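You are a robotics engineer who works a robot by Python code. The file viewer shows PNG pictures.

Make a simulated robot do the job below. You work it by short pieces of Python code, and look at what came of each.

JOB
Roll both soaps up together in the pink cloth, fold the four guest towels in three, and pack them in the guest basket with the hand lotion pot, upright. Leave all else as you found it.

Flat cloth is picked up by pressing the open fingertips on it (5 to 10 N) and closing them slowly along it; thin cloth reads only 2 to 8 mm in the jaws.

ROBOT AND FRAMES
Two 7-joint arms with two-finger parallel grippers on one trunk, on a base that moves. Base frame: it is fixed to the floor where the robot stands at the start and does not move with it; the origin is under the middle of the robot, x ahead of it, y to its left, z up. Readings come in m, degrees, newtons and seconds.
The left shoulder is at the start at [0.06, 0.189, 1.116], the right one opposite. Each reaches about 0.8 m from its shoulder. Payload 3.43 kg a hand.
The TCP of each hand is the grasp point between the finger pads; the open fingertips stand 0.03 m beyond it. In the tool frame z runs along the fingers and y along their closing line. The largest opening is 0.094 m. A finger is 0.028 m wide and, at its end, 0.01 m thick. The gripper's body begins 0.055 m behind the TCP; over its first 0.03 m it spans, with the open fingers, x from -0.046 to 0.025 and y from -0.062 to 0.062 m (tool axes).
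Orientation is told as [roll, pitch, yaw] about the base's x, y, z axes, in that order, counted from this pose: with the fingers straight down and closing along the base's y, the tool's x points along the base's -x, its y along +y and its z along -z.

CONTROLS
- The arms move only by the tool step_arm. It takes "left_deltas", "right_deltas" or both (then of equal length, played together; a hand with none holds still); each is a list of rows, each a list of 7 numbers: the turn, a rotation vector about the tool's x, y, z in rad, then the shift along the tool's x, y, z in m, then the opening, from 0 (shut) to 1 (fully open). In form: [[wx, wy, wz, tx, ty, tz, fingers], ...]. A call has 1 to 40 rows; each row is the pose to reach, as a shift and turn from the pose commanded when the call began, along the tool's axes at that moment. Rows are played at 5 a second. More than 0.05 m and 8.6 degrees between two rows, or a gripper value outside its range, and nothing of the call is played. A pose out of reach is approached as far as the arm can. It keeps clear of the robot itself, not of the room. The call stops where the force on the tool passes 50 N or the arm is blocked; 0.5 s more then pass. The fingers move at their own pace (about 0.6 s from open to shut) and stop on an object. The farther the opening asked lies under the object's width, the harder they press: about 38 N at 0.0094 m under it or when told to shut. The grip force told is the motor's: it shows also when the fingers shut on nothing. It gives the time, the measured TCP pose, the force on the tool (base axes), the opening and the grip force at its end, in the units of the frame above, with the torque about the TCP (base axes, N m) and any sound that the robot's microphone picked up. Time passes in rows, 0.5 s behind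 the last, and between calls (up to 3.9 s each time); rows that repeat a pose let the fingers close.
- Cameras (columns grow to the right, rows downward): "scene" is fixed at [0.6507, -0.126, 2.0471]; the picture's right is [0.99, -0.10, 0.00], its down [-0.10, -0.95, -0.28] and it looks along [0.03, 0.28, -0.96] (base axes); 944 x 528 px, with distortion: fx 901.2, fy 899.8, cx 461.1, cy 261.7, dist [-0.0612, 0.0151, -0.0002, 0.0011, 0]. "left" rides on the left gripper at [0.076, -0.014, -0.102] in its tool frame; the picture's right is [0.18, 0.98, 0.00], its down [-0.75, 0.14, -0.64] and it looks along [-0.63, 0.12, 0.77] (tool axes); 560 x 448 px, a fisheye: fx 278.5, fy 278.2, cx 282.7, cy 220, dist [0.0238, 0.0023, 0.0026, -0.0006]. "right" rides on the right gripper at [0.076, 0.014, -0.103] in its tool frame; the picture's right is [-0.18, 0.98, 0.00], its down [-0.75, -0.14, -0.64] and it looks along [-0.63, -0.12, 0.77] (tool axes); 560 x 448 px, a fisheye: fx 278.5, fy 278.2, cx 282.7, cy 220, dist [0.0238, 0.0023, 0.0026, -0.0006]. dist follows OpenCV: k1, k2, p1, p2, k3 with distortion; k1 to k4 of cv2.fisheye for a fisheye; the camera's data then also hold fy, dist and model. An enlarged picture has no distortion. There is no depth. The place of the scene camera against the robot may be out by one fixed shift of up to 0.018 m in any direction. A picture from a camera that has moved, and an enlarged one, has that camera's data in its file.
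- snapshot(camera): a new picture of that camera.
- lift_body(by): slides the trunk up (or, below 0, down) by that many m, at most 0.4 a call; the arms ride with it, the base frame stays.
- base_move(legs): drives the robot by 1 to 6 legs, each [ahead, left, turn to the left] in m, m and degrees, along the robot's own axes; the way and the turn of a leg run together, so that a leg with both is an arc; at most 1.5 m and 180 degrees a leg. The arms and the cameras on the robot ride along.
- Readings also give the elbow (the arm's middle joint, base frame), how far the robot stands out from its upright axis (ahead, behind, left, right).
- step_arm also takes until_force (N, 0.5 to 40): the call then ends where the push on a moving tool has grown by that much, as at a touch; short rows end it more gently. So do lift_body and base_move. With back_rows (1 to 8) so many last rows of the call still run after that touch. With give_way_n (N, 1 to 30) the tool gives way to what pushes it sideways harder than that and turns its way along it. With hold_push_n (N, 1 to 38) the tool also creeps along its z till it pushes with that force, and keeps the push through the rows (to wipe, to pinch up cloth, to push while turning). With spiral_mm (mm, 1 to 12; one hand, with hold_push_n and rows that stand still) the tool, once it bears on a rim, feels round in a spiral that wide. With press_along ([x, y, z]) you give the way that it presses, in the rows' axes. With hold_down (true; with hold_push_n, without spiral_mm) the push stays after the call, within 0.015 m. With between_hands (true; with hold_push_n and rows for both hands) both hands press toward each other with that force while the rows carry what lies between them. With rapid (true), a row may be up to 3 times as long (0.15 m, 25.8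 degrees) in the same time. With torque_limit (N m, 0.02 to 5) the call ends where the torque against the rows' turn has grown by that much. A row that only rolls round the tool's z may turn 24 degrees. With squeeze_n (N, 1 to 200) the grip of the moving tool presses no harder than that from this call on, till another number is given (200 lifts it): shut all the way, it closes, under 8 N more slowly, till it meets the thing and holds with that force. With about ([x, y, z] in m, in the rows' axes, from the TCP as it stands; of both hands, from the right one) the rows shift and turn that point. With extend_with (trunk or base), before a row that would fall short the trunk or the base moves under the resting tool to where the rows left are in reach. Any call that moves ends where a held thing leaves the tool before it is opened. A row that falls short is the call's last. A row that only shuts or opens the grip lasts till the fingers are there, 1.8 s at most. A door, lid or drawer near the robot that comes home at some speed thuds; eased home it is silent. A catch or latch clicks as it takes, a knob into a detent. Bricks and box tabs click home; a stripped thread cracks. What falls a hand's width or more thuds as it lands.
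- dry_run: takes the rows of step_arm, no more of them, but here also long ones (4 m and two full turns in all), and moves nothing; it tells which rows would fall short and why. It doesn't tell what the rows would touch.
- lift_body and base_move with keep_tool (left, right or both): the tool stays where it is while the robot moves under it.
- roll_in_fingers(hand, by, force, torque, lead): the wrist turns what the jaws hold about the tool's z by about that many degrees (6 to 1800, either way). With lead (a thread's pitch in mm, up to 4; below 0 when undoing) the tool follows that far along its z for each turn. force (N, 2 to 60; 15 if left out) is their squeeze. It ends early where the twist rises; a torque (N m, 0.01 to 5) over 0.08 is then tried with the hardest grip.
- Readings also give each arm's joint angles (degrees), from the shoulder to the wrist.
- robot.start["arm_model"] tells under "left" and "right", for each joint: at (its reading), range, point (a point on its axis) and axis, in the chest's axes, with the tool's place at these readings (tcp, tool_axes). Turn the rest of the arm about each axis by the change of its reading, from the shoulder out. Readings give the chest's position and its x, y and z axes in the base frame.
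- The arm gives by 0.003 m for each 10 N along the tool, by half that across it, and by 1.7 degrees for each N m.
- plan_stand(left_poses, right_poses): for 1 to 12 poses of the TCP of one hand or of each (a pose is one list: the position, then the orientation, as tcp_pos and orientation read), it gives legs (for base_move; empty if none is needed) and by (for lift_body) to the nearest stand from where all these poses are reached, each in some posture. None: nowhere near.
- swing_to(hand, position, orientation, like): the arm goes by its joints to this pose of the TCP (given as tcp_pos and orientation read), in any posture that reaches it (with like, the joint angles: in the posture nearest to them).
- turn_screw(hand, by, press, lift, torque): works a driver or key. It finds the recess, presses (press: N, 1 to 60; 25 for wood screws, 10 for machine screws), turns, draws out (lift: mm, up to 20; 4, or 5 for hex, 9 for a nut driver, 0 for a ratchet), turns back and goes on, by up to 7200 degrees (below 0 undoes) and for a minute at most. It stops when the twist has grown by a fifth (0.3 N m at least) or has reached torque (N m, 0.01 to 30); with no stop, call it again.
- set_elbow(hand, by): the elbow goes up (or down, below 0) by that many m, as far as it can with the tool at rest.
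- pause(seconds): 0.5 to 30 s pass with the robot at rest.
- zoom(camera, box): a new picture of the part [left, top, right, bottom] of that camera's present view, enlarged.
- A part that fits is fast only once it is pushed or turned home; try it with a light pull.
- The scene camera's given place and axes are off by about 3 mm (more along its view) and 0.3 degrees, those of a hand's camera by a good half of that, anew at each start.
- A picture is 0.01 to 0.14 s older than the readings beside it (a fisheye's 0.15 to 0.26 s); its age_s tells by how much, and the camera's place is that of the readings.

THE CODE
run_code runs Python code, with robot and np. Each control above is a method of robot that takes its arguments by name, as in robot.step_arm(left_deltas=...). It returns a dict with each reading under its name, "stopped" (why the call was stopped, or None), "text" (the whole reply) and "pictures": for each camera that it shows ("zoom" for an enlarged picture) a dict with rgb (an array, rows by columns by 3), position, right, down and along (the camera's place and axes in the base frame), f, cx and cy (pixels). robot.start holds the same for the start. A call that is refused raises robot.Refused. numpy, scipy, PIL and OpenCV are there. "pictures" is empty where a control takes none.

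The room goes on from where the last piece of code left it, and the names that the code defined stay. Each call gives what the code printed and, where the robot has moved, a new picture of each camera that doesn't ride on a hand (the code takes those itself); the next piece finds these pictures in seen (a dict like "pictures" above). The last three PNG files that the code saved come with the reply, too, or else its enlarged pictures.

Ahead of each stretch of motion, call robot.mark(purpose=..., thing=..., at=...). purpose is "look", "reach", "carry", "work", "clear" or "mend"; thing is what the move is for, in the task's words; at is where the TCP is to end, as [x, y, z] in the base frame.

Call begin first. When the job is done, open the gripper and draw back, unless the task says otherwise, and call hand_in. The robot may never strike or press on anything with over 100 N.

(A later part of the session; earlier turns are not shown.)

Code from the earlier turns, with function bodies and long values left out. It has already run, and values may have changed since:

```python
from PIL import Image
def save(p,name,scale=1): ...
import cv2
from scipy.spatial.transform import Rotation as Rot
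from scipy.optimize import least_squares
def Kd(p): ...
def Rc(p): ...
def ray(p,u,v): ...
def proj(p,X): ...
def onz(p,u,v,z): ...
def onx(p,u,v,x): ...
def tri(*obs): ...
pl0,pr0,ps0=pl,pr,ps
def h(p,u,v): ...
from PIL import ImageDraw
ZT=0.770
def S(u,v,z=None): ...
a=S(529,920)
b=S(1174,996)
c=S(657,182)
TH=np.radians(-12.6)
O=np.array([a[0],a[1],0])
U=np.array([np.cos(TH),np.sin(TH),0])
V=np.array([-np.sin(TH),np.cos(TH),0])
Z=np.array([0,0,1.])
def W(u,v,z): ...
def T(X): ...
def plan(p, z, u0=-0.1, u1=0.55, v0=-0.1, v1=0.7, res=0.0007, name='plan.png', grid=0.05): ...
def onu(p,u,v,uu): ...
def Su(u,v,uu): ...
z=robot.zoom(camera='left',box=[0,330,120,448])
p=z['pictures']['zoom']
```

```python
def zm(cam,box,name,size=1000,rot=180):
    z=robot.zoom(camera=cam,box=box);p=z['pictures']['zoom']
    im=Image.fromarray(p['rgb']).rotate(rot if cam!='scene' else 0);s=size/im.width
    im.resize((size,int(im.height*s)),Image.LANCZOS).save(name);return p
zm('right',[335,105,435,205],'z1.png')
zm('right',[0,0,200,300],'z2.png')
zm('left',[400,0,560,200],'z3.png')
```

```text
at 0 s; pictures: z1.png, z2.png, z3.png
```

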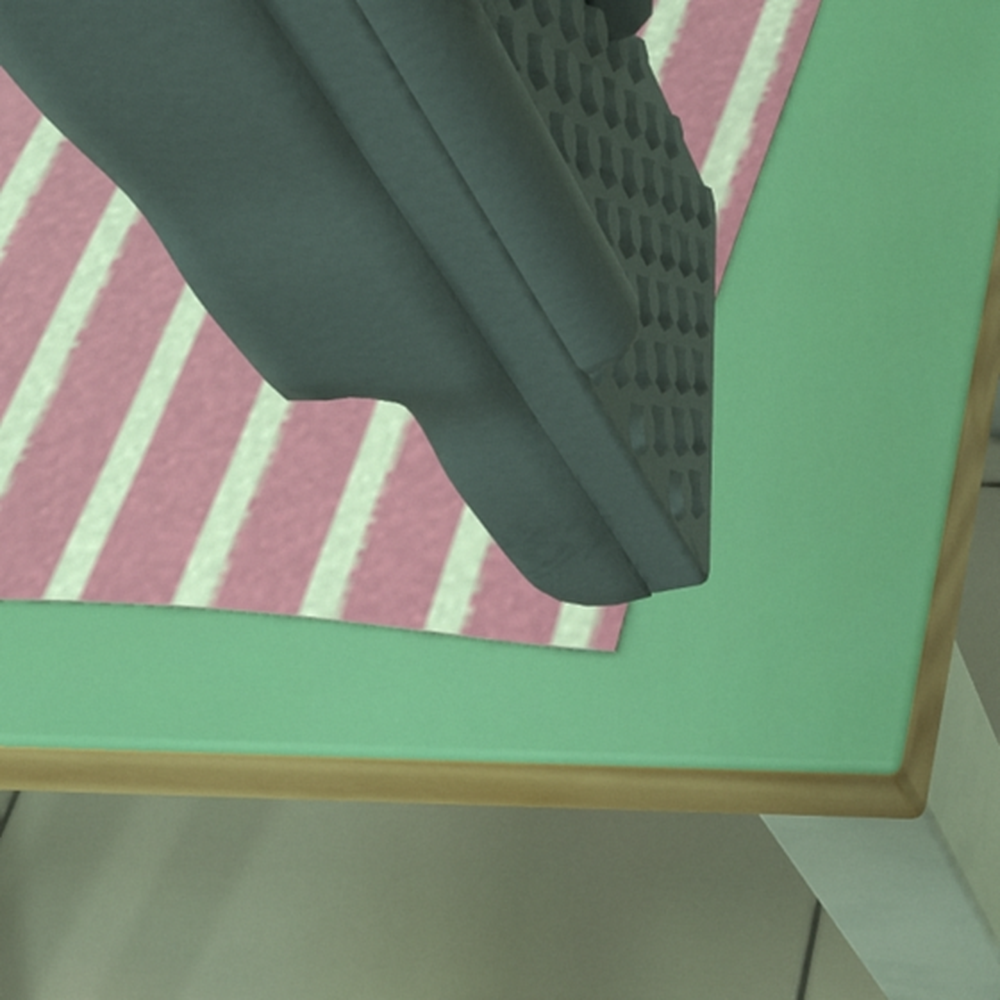

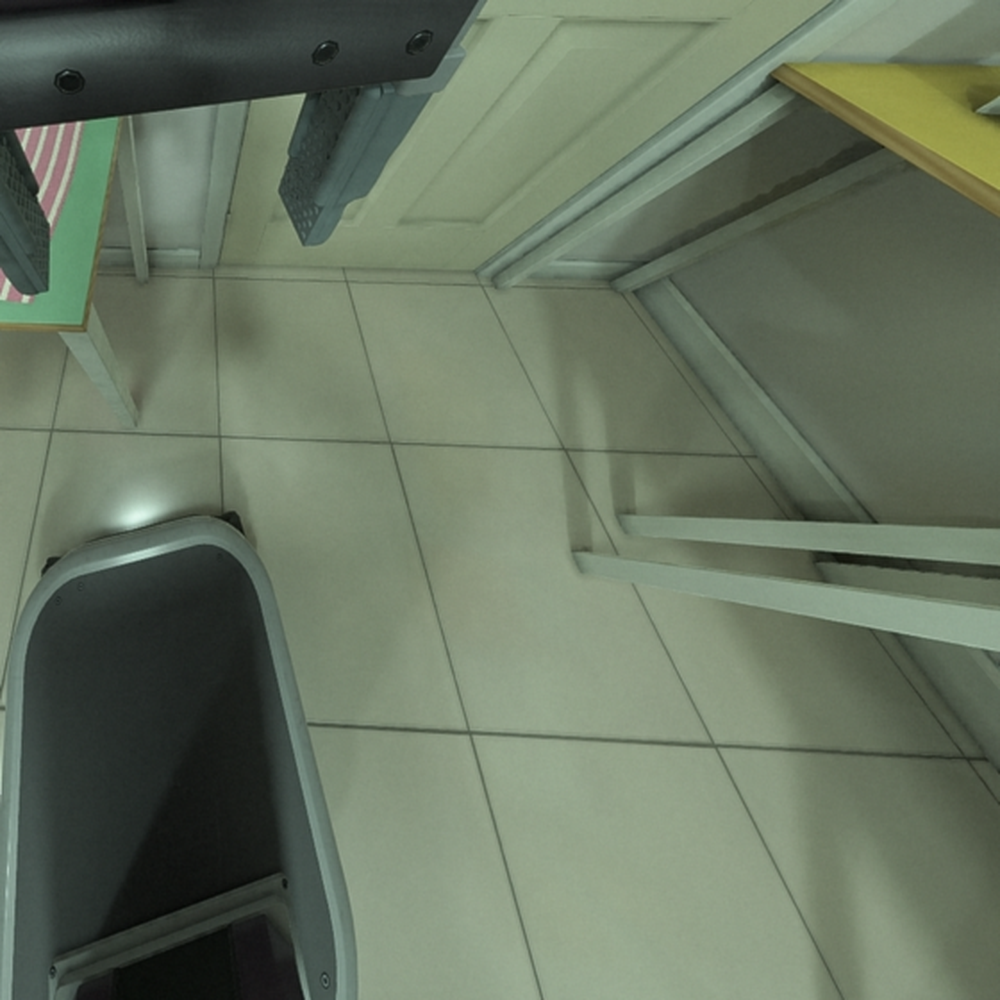

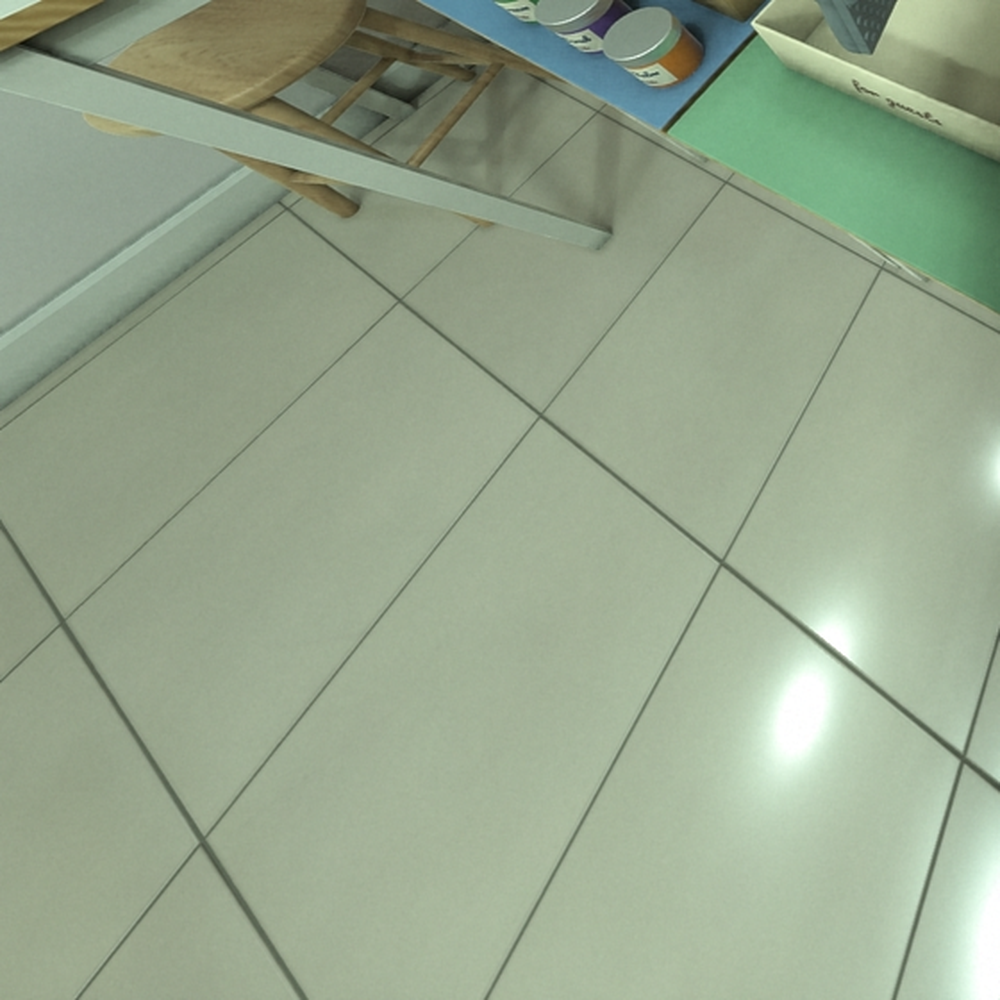

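```python
zm('right',[0,200,100,448],'z1.png')
zm('right',[0,60,60,260],'z2.png')
zm('left',[500,150,560,400],'z3.png')
```

```text
at 0 s; pictures: z1.png, z2.png, z3.png
```

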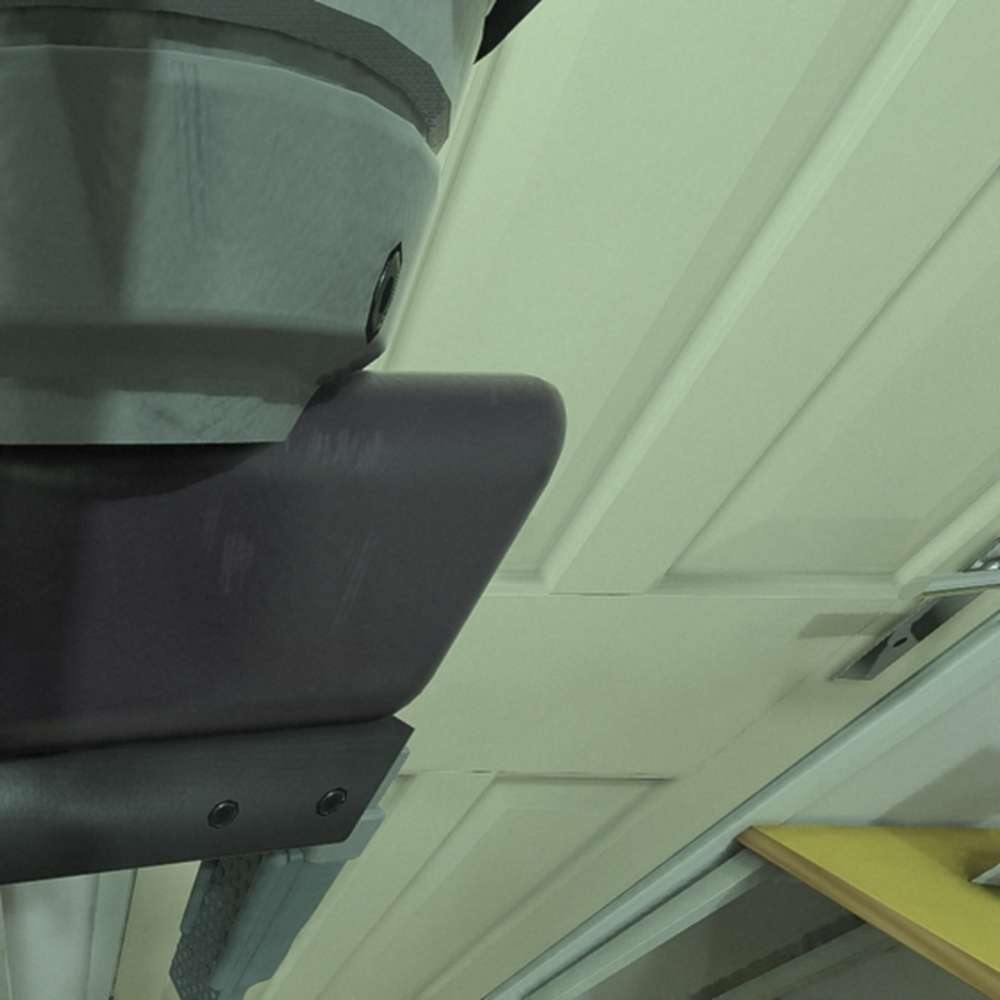

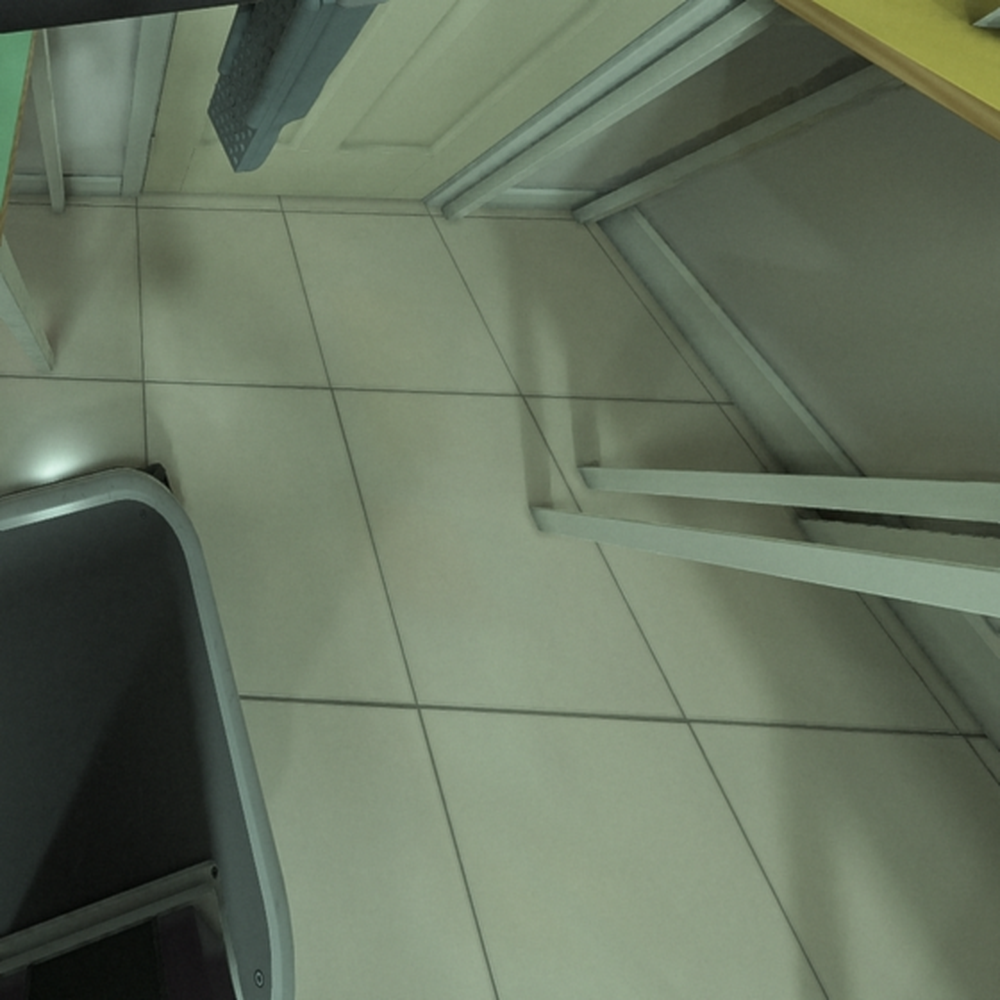

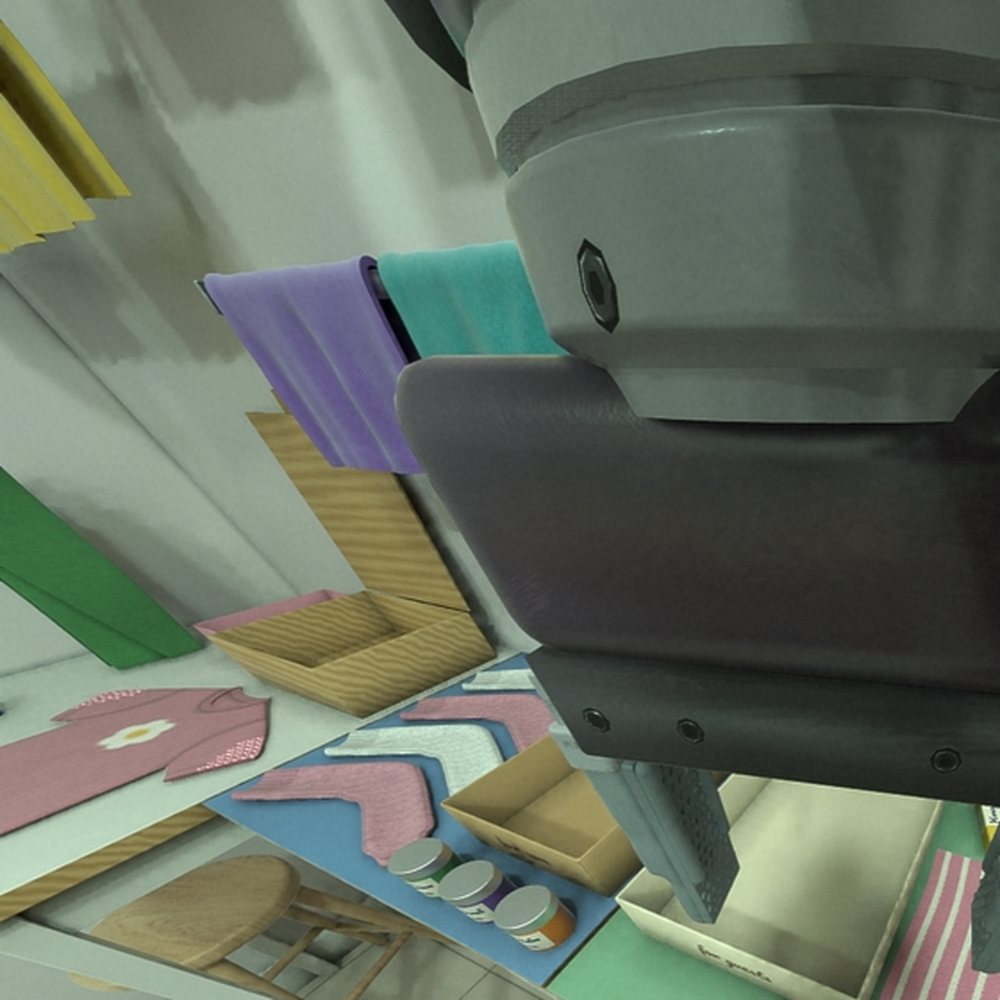

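```python
def R2(u,v,z): return onz(pr0,(u+.5)/2-.5,(v+.5)/2-.5,z)
print('leg feet',T(R2(616,117,0)),T(R2(860,150,0)),T(R2(858,160,0)),T(R2(606,291,0)),T(R2(1048,205,0)))
print('yellow legs',T(R2(165,55,0)),T(R2(124,95,0)),T(R2(175,308,0)),T(R2(85,318,0)),'wall',T(R2(340,310,0)))
for z in (0.1,0.15,0.2,0.25,0.3):
    print(z,'platform scene: front',S(502,900,z)[:2],'left',S(350,772,z)[:2],' right cam front',R2(560,30,z)[:2],R2(470,2,z)[:2],R2(695,2,z)[:2])
print('wheels',S(510,797,0.05),R2(490,35,0.05),R2(708,3,0.05))
zl=zm('left',[60,170,140,250],'z1.png')
zs=zm('scene',[470,280,600,460],'z2.png',size=1400)
zl2=zm('left',[160,200,220,260],'z3.png')
```

```text
leg feet [0.0156 0.0083 0.    ] [0.0134 0.5154 0.    ] [0.0353 0.5158 0.    ] [0.3871 0.0133 0.    ] [0.0174 1.0879 0.    ]
yellow legs [-0.1938 -0.9225  0.    ] [-0.1326 -1.056   0.    ] [ 0.4116 -1.0629  0.    ] [ 0.4168 -1.4172  0.    ] wall [ 0.4393 -0.5904  0.    ]
0.1 platform scene: front [0.2192 0.0729] left [0.0584 0.2265]  right cam front [ 0.2241 -0.0779] [ 0.1434 -0.2114] [0.2061 0.1493]
0.15 platform scene: front [0.2303 0.0678] left [0.0736 0.2175]  right cam front [ 0.2261 -0.0774] [ 0.1494 -0.2043] [0.2089 0.1385]
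0.2 platform scene: front [0.2414 0.0627] left [0.0888 0.2084]  right cam front [ 0.2281 -0.077 ] [ 0.1554 -0.1973] [0.2118 0.1276]
0.25 platform scene: front [0.2525 0.0575] left [0.104  0.1994]  right cam front [ 0.23   -0.0766] [ 0.1613 -0.1902] [0.2147 0.1168]
0.3 platform scene: front [0.2636 0.0524] left [0.1192 0.1903]  right cam front [ 0.232  -0.0761] [ 0.1673 -0.1832] [0.2175 0.1059]
wheels [0.2217 0.1903 0.05  ] [ 0.2052 -0.198   0.05  ] [0.2068 0.1828 0.05  ]
at 0 s; pictures: z1.png, z2.png, z3.png
```

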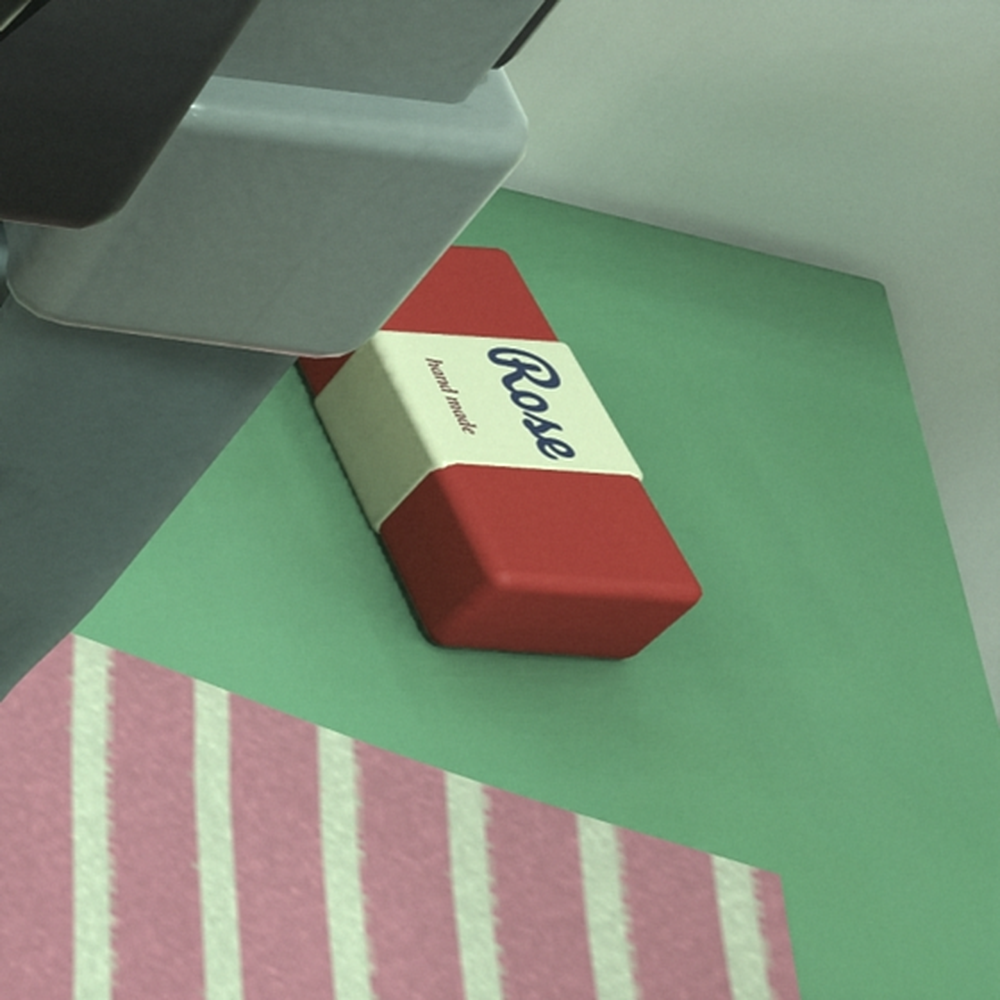

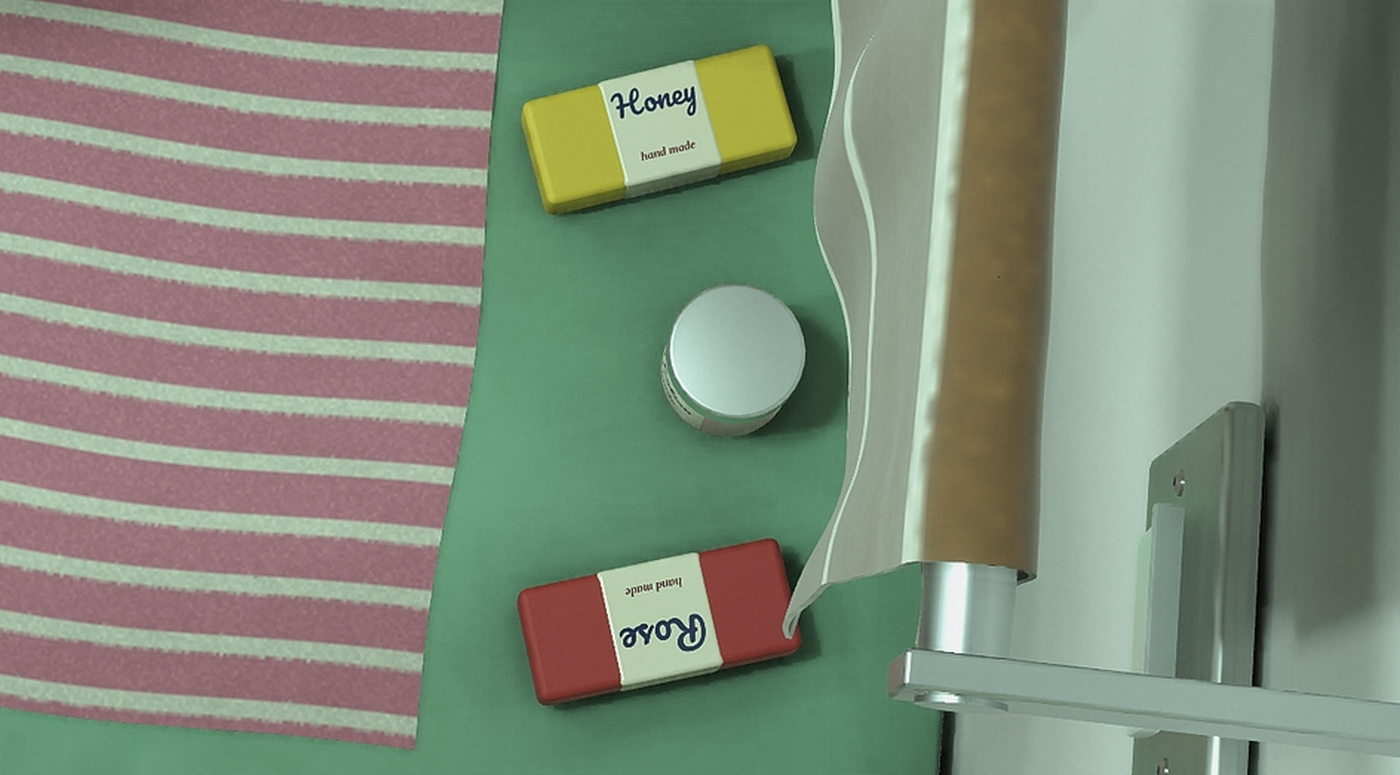

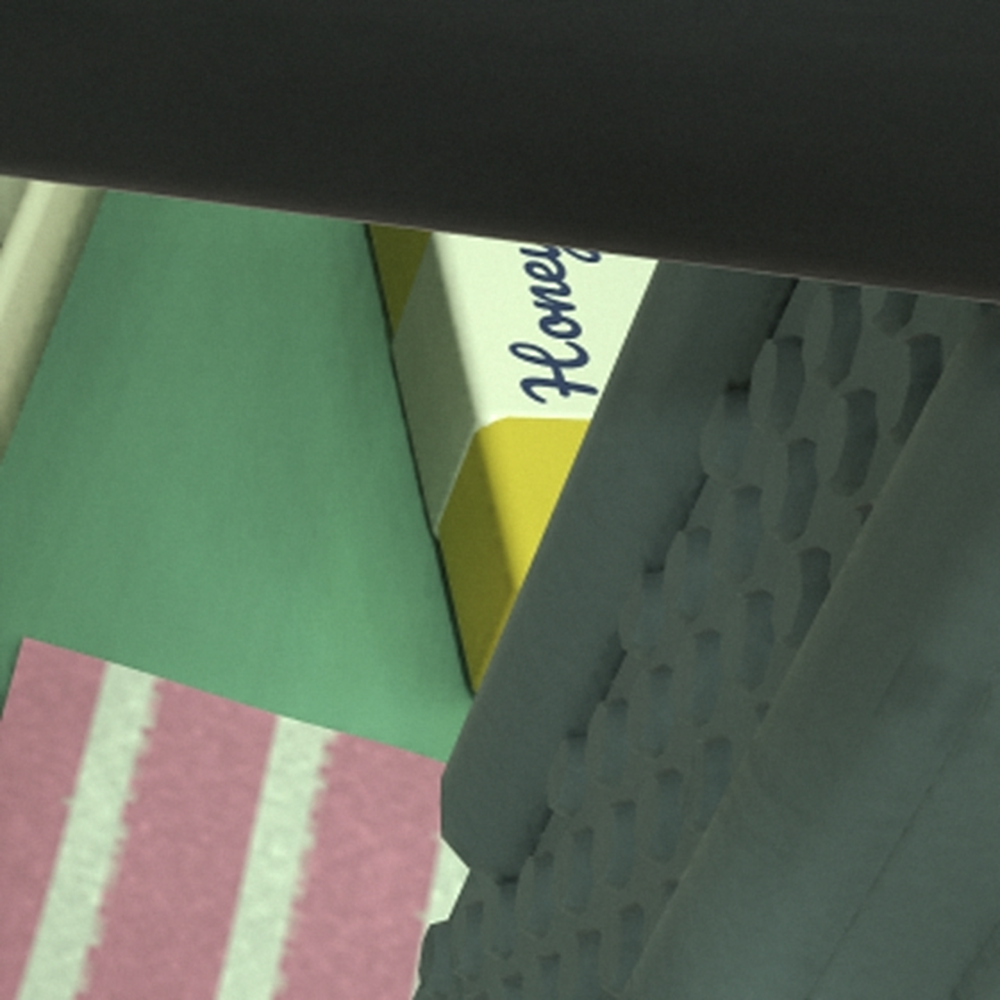

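```python
def D(p,u,v,size=1000,rot=None):
    hgt,wid=p['rgb'].shape[:2];s=wid/size
    x=(u+.5)*s-.5;y=(v+.5)*s-.5
    if rot is None: rot=(wid!=944)
    if rot: x=wid-1-x;y=hgt-1-y
    return (p,x,y)
E=lambda u,v:D(zs,u,v,1400)
print('rose label top corners')
for a_,b_ in (((441,465),(599,574)),((640,474),(620,686)),((569,343),(722,664)),((380,332),(698,553))):
    X,e=tri(D(zl,*a_),E(*b_));print(T(X),e)
X,e=tri(D(zl,779,875),E(414,750));print('cloth corner',T(X),e)
X,e=tri(D(zl2,25,638),h(ps0,980,547));print('cloth corner',T(X),e)
X,e=tri(D(zl2,480,425),E(599,84));print('honey label',T(X),e)
print('bottom',T(onz(*D(zl,379,531),0.772)),T(onz(*D(zl,316,401),0.772)))
for z in (0.796,):
    for nm,pts in dict(rose=[(515,592),(779,537),(803,648),(539,706)],honey=[(520,104),(768,42),(798,143),(547,205)]).items():
        P=np.array([T(onz(*E(*q),z)) for q in pts]);print(nm,P.mean(0),'len',np.linalg.norm(P[1]-P[0]),'w',np.linalg.norm(P[2]-P[1]),'ang',np.degrees(np.arctan2(*(P[1]-P[0]+P[2]-P[3])[[1,0]])))
for z in (0.81,0.82,0.83):
    print('pot',T(onz(*E(738,350),z)),np.linalg.norm(onz(*E(671,350),z)-onz(*E(805,350),z)))
print('pot base front',T(onz(*E(728,436),0.772)))
```

```text
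rose label top corners
[0.3346 0.1022 0.7948] [0.0004, 0.0004]
[0.3455 0.0684 0.795 ] [0.0005, 0.0005]
[0.3766 0.0783 0.7955] [0.0005, 0.0005]
[0.3653 0.1121 0.7961] [0.0009, 0.0009]
cloth corner [0.2821 0.0419 0.7729] [0.0001, 0.0001]
cloth corner [0.2828 0.305  0.7774] [0.0005, 0.0005]
honey label [0.3182 0.2641 0.7962] [0.0001, 0.0001]
bottom [0.337  0.1006 0.772 ] [0.3681 0.1109 0.772 ]
rose [0.3555 0.09   0.796 ] len 0.08717387684188023 w 0.03600756972254033 ang 18.71074066374932
honey [0.3392 0.253  0.796 ] len 0.08594588853748518 w 0.03581633060749486 ang 21.04613446200214
pot [0.3715 0.1776 0.81  ] 0.043355787542676445
pot [0.3708 0.1758 0.82  ] 0.043005324463356455
pot [0.3701 0.1739 0.83  ] 0.042654861384036465
pot base front [0.3736 0.1557 0.772 ]
at 0 s; pictures: none, as the robot has not moved
```

```python
AM=robot.start['arm_model']
R0=np.array([[-1,0,0],[0,1,0],[0,0,-1.]])
def rpy2R(o): return Rot.from_euler('xyz',o,degrees=True).as_matrix()@R0
def R2rpy(R): return Rot.from_matrix(R@R0.T).as_euler('xyz',degrees=True)
def fk(hand,q):
    m=AM[hand];Rm=np.eye(3);t=np.zeros(3);pts=[]
    for i in range(7):
        p=np.array(m['point'][i]);a=np.array(m['axis'][i]);a=a/np.linalg.norm(a)
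        pts.append(Rm@p+t)
        Ri=Rot.from_rotvec(a*np.radians(q[i]-m['at'][i])).as_matrix()
        t=Rm@(p-Ri@p)+t;Rm=Rm@Ri
    return Rm@np.array(m['tcp'])+t,Rm@np.array(m['tool_axes']).T,np.array(pts)
def ik(hand,pos,R,base,zc,q0=None):
    # base=(x,y,heading deg)
    Rb=Rot.from_euler('z',base[2],degrees=True).as_matrix();pc=Rb.T@(np.array(pos)-[base[0],base[1],zc]);Rc_=Rb.T@R
    m=AM[hand];rg=np.array(m['range']);q0=np.array(m['at'] if q0 is None else q0,float)
    mid=rg.mean(1);half=(rg[:,1]-rg[:,0])/2
    def f(q):
        p,Rr,_=fk(hand,q)
        return np.r_[(p-pc)*1000,Rot.from_matrix(Rr@Rc_.T).as_rotvec()*200,0.3*((q-mid)/half)**3]
    s=least_squares(f,np.clip(q0,rg[:,0]+.5,rg[:,1]-.5),bounds=(rg[:,0],rg[:,1]))
    return s.x,np.linalg.norm(s.fun[:6]),np.minimum(s.x-rg[:,0],rg[:,1]-s.x).min()
def Rt(yaw,lean=0,side=0):
    # yaw: from table u axis; lean: fingers lean forward (away from the camera); side: about the hand's forward axis
    return Rot.from_euler('z',yaw+np.degrees(TH),degrees=True).as_matrix()@Rot.from_euler('y',-lean,degrees=True).as_matrix()@Rot.from_euler('x',side,degrees=True).as_matrix()@R0
print(rpy2R(robot.start['left_orientation']).T, Rt(12.6,20)[:,2])
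def test(bu,bv,hd,zc,poses):
    b=W(bu,bv,0);base=(b[0],b[1],hd+np.degrees(TH));qq={}
    for nm,hand,p,R in poses:
        q,e,mg=ik(hand,W(*p),R,base,zc,qq.get(hand));qq[hand]=q
        print('  %-14s %-5s err %.1f margin %.0f'%(nm,hand,e,mg),q.round(0))
poses=[('honey','left',(0.339,0.253,0.805),Rt(21,15)),('rose','right',(0.355,0.09,0.805),Rt(18.7,15)),
('place','left',(0.11,0.235,0.805),Rt(-90,15)),('place','right',(0.11,0.115,0.805),Rt(90,15)),
('near','left',(0.03,0.27,0.80),Rt(-90,0)),('near','right',(0.03,0.08,0.80),Rt(90,0)),
('far','left',(0.27,0.27,0.80),Rt(-90,0)),('far','right',(0.27,0.08,0.80),Rt(90,0))]
for bu,zc in ((-0.27,1.116),(-0.27,1.2),(-0.25,1.05)):
    print(bu,zc);test(bu,0.175,0,zc,poses)
```

```text
[[-1.      0.0035 -0.0035]
 [ 0.0035  1.      0.007 ]
 [ 0.0035  0.007  -1.    ]] [ 0.342   0.     -0.9397]
-0.27 1.116
  honey          left  err 0.0 margin 24 [-14.  68.   8.  62. -17.  31.  49.]
  rose           right err 0.0 margin 26 [-10.  69.   8.  59.   5.  29. -13.]
  place          left  err 0.0 margin 36 [-13.  45.  19. 111. -98. -15.  22.]
  place          right err 0.0 margin 33 [ -13.   21.   62.   80.   48.   20. -122.]
  near           left  err 0.0 margin 40 [-21.  23.  50. 107. -30.  -0. -39.]
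  near           right err 0.0 margin 40 [-21.  23.  50. 107.   1.   0. -69.]
  far            left  err 0.0 margin 19 [-11.  64.   6.  73.   0.  36. -79.]
  far            right err 0.0 margin 19 [-11.  65.   6.  73.  -0.  36. -79.]
-0.27 1.2
  honey          left  err 0.0 margin 26 [-14.  83.   7.  50. -18.  29.  50.]
  rose           right err 0.0 margin 27 [-10.  84.   7.  47.   5.  28. -13.]
  place          left  err 0.0 margin 46 [-13.  60.  20. 101. -74. -15.  -3.]
  place          right err 0.0 margin 24 [ -13.   34.   71.   61.   56.   18. -131.]
  near           left  err 0.0 margin 46 [-21.  43.  49.  97.  -0.  -9. -68.]
  near           right err 0.0 margin 47 [-21.  43.  48.  97.  -0.  -9. -69.]
  far            left  err 0.0 margin 23 [-11.  78.   7.  63.   0.  32. -79.]
  far            right err 0.0 margin 23 [-11.  78.   7.  63.  -0.  32. -79.]
-0.25 1.05
  honey          left  err 0.0 margin 23 [-15.  56.   8.  73. -17.  32.  50.]
  rose           right err 0.0 margin 26 [-10.  57.   9.  71.   5.  29. -12.]
  place          left  err 0.0 margin 28 [ -14.   31.   20.  119. -116.  -16.   42.]
  place          right err 0.0 margin 34 [ -14.   16.   45.  102.   48.   20. -122.]
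  near           left  err 0.0 margin 15 [-23.  24.  24. 132. -51.  -0. -16.]
  near           right err 0.0 margin 26 [-23.  13.  41. 121.   0.   5. -67.]
  far            left  err 0.0 margin 18 [-11.  53.   6.  84.   0.  37. -79.]
  far            right err 0.0 margin 18 [-12.  53.   6.  84.  -0.  37. -78.]
at 0 s; pictures: none, as the robot has not moved
```

```python
from scipy.interpolate import PchipInterpolator
st=dict(robot.start);grip={'left':1.0,'right':1.0}
def upd(r,show=True):
    global st
    st.update({k:v for k,v in r.items() if k!='pictures'})
    if show:
        print('t',r.get('t'),'stopped',r.get('stopped'))
        for hnd in ('left','right'):
            print(' ',hnd,'T',T(st[hnd+'_tcp_pos']),'rpy',st[hnd+'_orientation'],'F',st[hnd+'_ft_force'],'w',st[hnd+'_gripper_width'],'gf',st[hnd+'_finger_force'],'q',st[hnd+'_joint angles'])
        ex=[l for l in r['text'].split('\n') if not l.startswith(('t:','left_','right_','trunk','robot x','stands','chest'))]
        if ex: print('  ',' | '.join(ex))
    return r
def pose(hnd): return np.array(st[hnd+'_tcp_pos'],float),rpy2R(st[hnd+'_orientation'])
def mkrows(way,v=0.035,w=7.0,nmin=2,tail=0,ease=True):
    # way: {hand:[(pos,R,opening m or None),...]}, same count; flowing path through them
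    tr={}
    for hnd,ws in way.items():
        p0,Rs=pose(hnd);P=[p0];Rr=[Rs];G=[grip[hnd]]
        for p,R,g in ws:
            P.append(P[-1] if p is None else np.array(p,float));Rr.append(Rr[-1] if R is None else R);G.append(G[-1] if g is None else min(1,g/0.094))
        tr[hnd]=(np.array(P),Rr,np.array(G))
    m=len(P);cost=np.zeros(m-1);vv=np.broadcast_to(v,m-1)
    for P,Rr,G in tr.values():
        for i in range(m-1):
            cost[i]=max(cost[i],np.linalg.norm(P[i+1]-P[i])/vv[i],np.degrees(Rot.from_matrix(Rr[i].T@Rr[i+1]).magnitude())/w,0.3)
    s=np.r_[0,np.cumsum(cost)]
    n=max(nmin,int(np.ceil(s[-1]+(1.5 if ease else 0))))
    while True:
        wt=np.ones(n)
        if ease and n>=4: wt[0]=0.5;wt[-1]=0.35;wt[-2]=0.75
        ss=np.cumsum(wt)/wt.sum()*s[-1];out={};ok=True
        for hnd,(P,Rr,G) in tr.items():
            Pi=PchipInterpolator(s,P)(ss);Gi=np.clip(np.interp(ss,s,G),0,1);rows=[];pp=P[0];Rp=Rr[0]
            for k,x in enumerate(ss):
                i=min(np.searchsorted(s,x-1e-9)-1,m-2);i=max(i,0);f=(x-s[i])/cost[i]
                R=Rr[i]@Rot.from_rotvec(f*Rot.from_matrix(Rr[i].T@Rr[i+1]).as_rotvec()).as_matrix()
                if np.linalg.norm(Pi[k]-pp)>0.048 or np.degrees(Rot.from_matrix(Rp.T@R).magnitude())>8.3: ok=False
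                pp=Pi[k];Rp=R
                rows.append([*Rot.from_matrix(Rr[0].T@R).as_rotvec(),*(Rr[0].T@(Pi[k]-P[0])),Gi[k]])
            out[hnd+'_deltas']=[[float(a) for a in r] for r in rows+[rows[-1]]*tail]
        if ok: return out
        n+=1
def go(left=None,right=None,v=0.035,w=7.0,nmin=2,tail=0,ease=True,dry=False,show=True,**kw):
    way={k:x for k,x in (('left',left),('right',right)) if x}
    rows=mkrows(way,v,w,nmin,tail,ease)
    if dry:
        r=robot.dry_run(**rows);print(len(list(rows.values())[0]),'rows;',r['text']);return r
    r=robot.step_arm(**rows,**kw)
    for k,x in rows.items(): grip[k.split('_')[0]]=x[-1][6]
    return upd(r,show)
def leg(x,y,hd):
    x0,y0,h0=st['robot x, y, heading'];dh=(hd-h0+180)%360-180;a=np.radians(h0+dh/2);t=np.radians(dh)
    k=1 if abs(t)<1e-6 else (t/2)/np.sin(t/2)
    d=np.array([x-x0,y-y0]);return [float(k*(d[0]*np.cos(a)+d[1]*np.sin(a))),float(k*(-d[0]*np.sin(a)+d[1]*np.cos(a))),float(dh)]
def mark(purpose,thing,at): robot.mark(purpose=purpose,thing=thing,at=[round(float(a),3) for a in at])
def snap(cam,name=None,scale=2):
    p=robot.snapshot(camera=cam)['pictures'][cam]
    if name:
        im=Image.fromarray(p['rgb']).rotate(0 if cam=='scene' else 180);im.resize((int(im.width*scale),int(im.height*scale)),Image.LANCZOS).save(name)
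    return p
poses=[('honey','left',(0.339,0.253,0.805),Rt(21,20)),('rose','right',(0.355,0.09,0.805),Rt(18.7,20))]+poses[2:]
test(-0.31,0.175,0,1.116,poses)
b=W(-0.31,0.175,0);L=leg(b[0],b[1],np.degrees(TH));print(b,L)
mark('reach','soaps',W(0.339,0.253,0.805))
r=upd(robot.base_move(legs=[L]));print(st['robot x, y, heading'],T([*st['robot x, y, heading'][:2],0]),st['chest position'])
pl1=snap('left','l.png');pr1=snap('right','r.png')
```

```text
honey          left  err 0.0 margin 21 [-14.  75.   5.  51. -21.  34.  51.]
  rose           right err 0.0 margin 24 [ -9.  76.   6.  48.   7.  31. -15.]
  place          left  err 0.0 margin 32 [ -12.   29.   53.   77.   40.   23. -116.]
  place          right err 0.0 margin 32 [ -12.   29.   53.   77.   40.   23. -116.]
  near           left  err 0.0 margin 42 [-18.  31.  39. 105.   1.   4. -73.]
  near           right err 0.0 margin 41 [-19.  31.  39. 106.  -0.   4. -71.]
  far            left  err 0.0 margin 10 [-10.  73.   3.  60.   0.  45. -80.]
  far            right err 0.0 margin 10 [-10.  73.   3.  60.  -0.  45. -80.]
[0.1217 0.2272 0.    ] [0.09377755284319707, 0.23770189517780768, -12.199999999999989]
t 2.5 stopped None
  left T [0.1983 0.457  1.0085] rpy [0.3, -0.2, -12.5] F [-0.3, 0.1, 0.1] w 0.0939 gf 0.0 q [11.6, 35.2, 4.3, 86.7, -0.4, 53.5, -11.6]
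  right T [0.0282 0.0896 1.003 ] rpy [-0.3, 0.5, -12.3] F [-0.1, -0.1, 0.0] w 0.0939 gf 0.0 q [-20.7, 4.8, 19.3, 119.4, -0.2, 37.1, 20.9]
[0.1213, 0.2227, -12.1] [-0.3094  0.1705  0.    ] [0.1214, 0.2246, 1.1159]
at 2 s; pictures: scene, l.png, r.png
```

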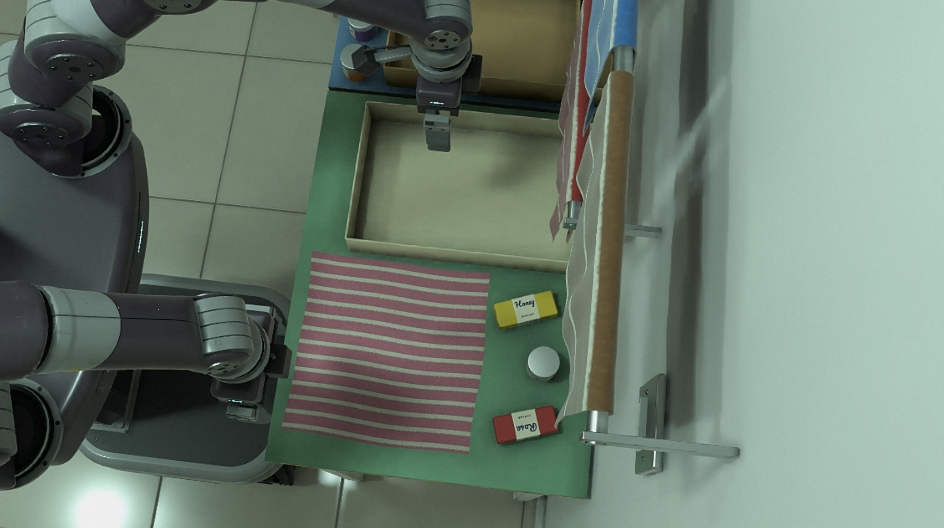

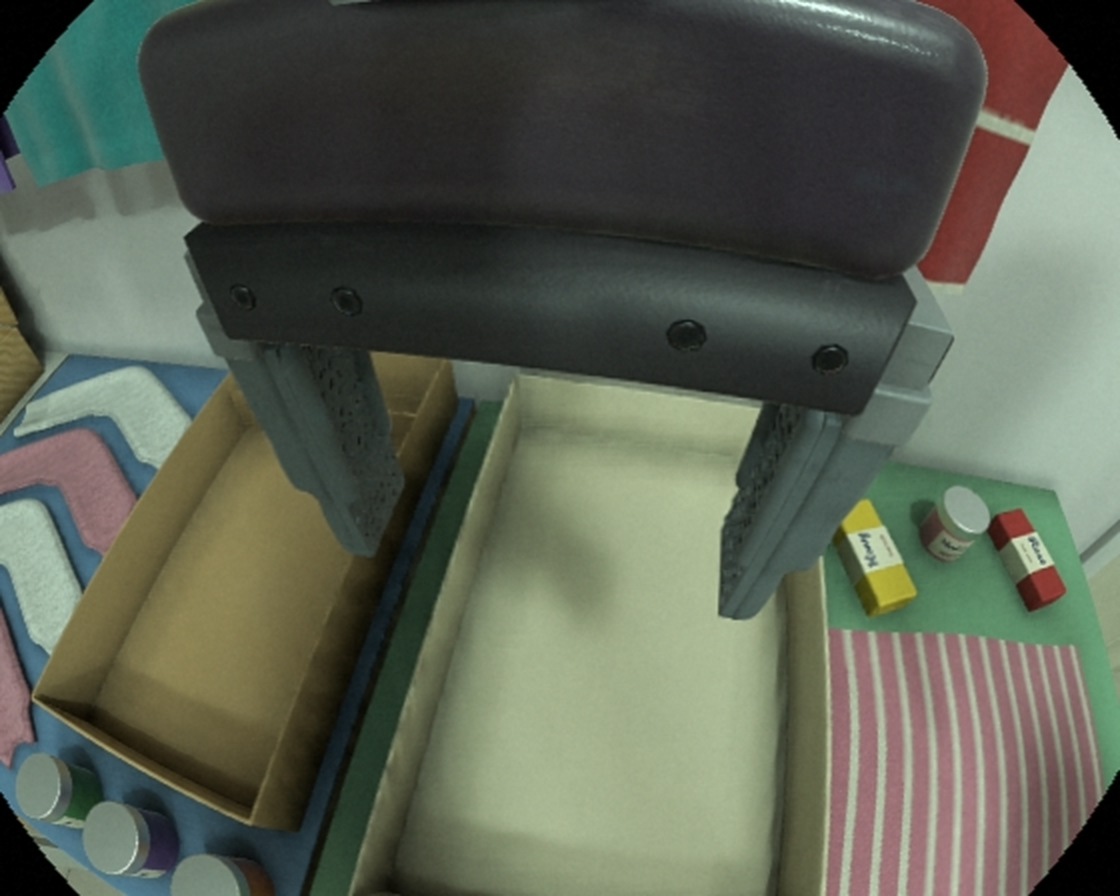

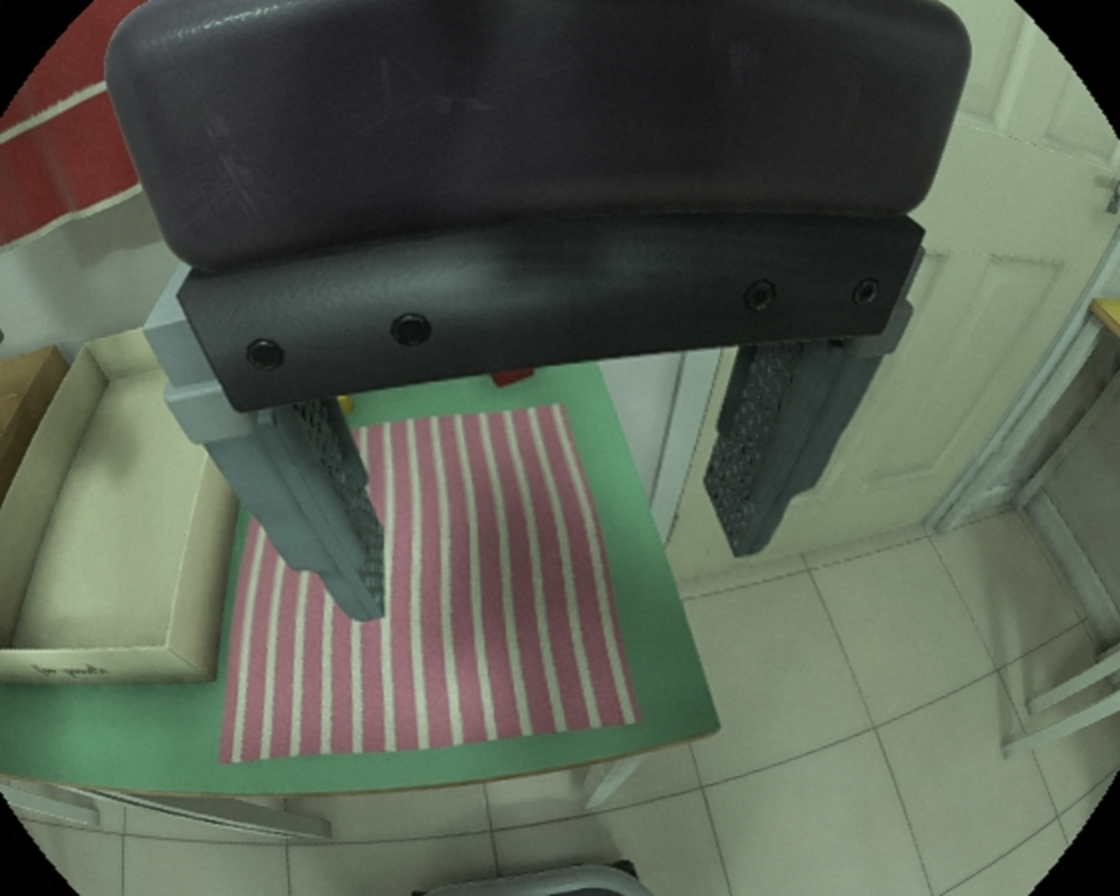

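```python
zp=zm('left',[55,155,110,215],'z1.png')
def H(p,u,v): return (p,559-((u+.5)/2-.5),447-((v+.5)/2-.5))
print('basket far-left top',*(lambda X,e:(T(X),e))(*tri(H(pl1,515,373),H(pr1,88,343))))
print('basket far-left bottom',*(lambda X,e:(T(X),e))(*tri(H(pl1,520,427),H(pr1,108,382))))
print('basket near-right top',*(lambda X,e:(T(X),e))(*tri(H(pr1,166,649),h(pl0,549,233),h(ps0,690,478))))
print('cloth far-right',*(lambda X,e:(T(X),e))(*tri(H(pl1,1076,646),H(pr1,561,404))))
for nm,q in dict(nr=(637,724),nl=(219,764),fr=(561,404)).items(): print(nm,T(onz(*H(pr1,*q),0.772)))
print('red hem right',*(lambda X,e:(T(X),e))(*tri(H(pl1,964,292),h(ps0,1107,480))))
print('pot top',*(lambda X,e:(T(X),e))(*tri(H(pl1,965,510),E(738,350))))
zm('right',[0,150,100,330],'z2.png')
zm('left',[500,200,560,440],'z3.png')
```

```text
basket far-left top [0.4326 0.5335 0.8223] [0.0031, 0.0031]
basket far-left bottom [0.423  0.5302 0.771 ] [0.0036, 0.0036]
basket near-right top [0.0743 0.3142 0.8287] [0.0029, 0.0034, 0.0026]
cloth far-right [0.2806 0.0351 0.7684] [0.0003, 0.0003]
nr [0.0121 0.0404 0.772 ]
nl [0.0143 0.3018 0.772 ]
fr [0.2775 0.0357 0.772 ]
red hem right [0.3524 0.2899 0.9987] [0.0043, 0.0043]
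pot top [0.369  0.1748 0.8177] [0.0024, 0.0024]
at 2 s; pictures: z1.png, z2.png, z3.png
```

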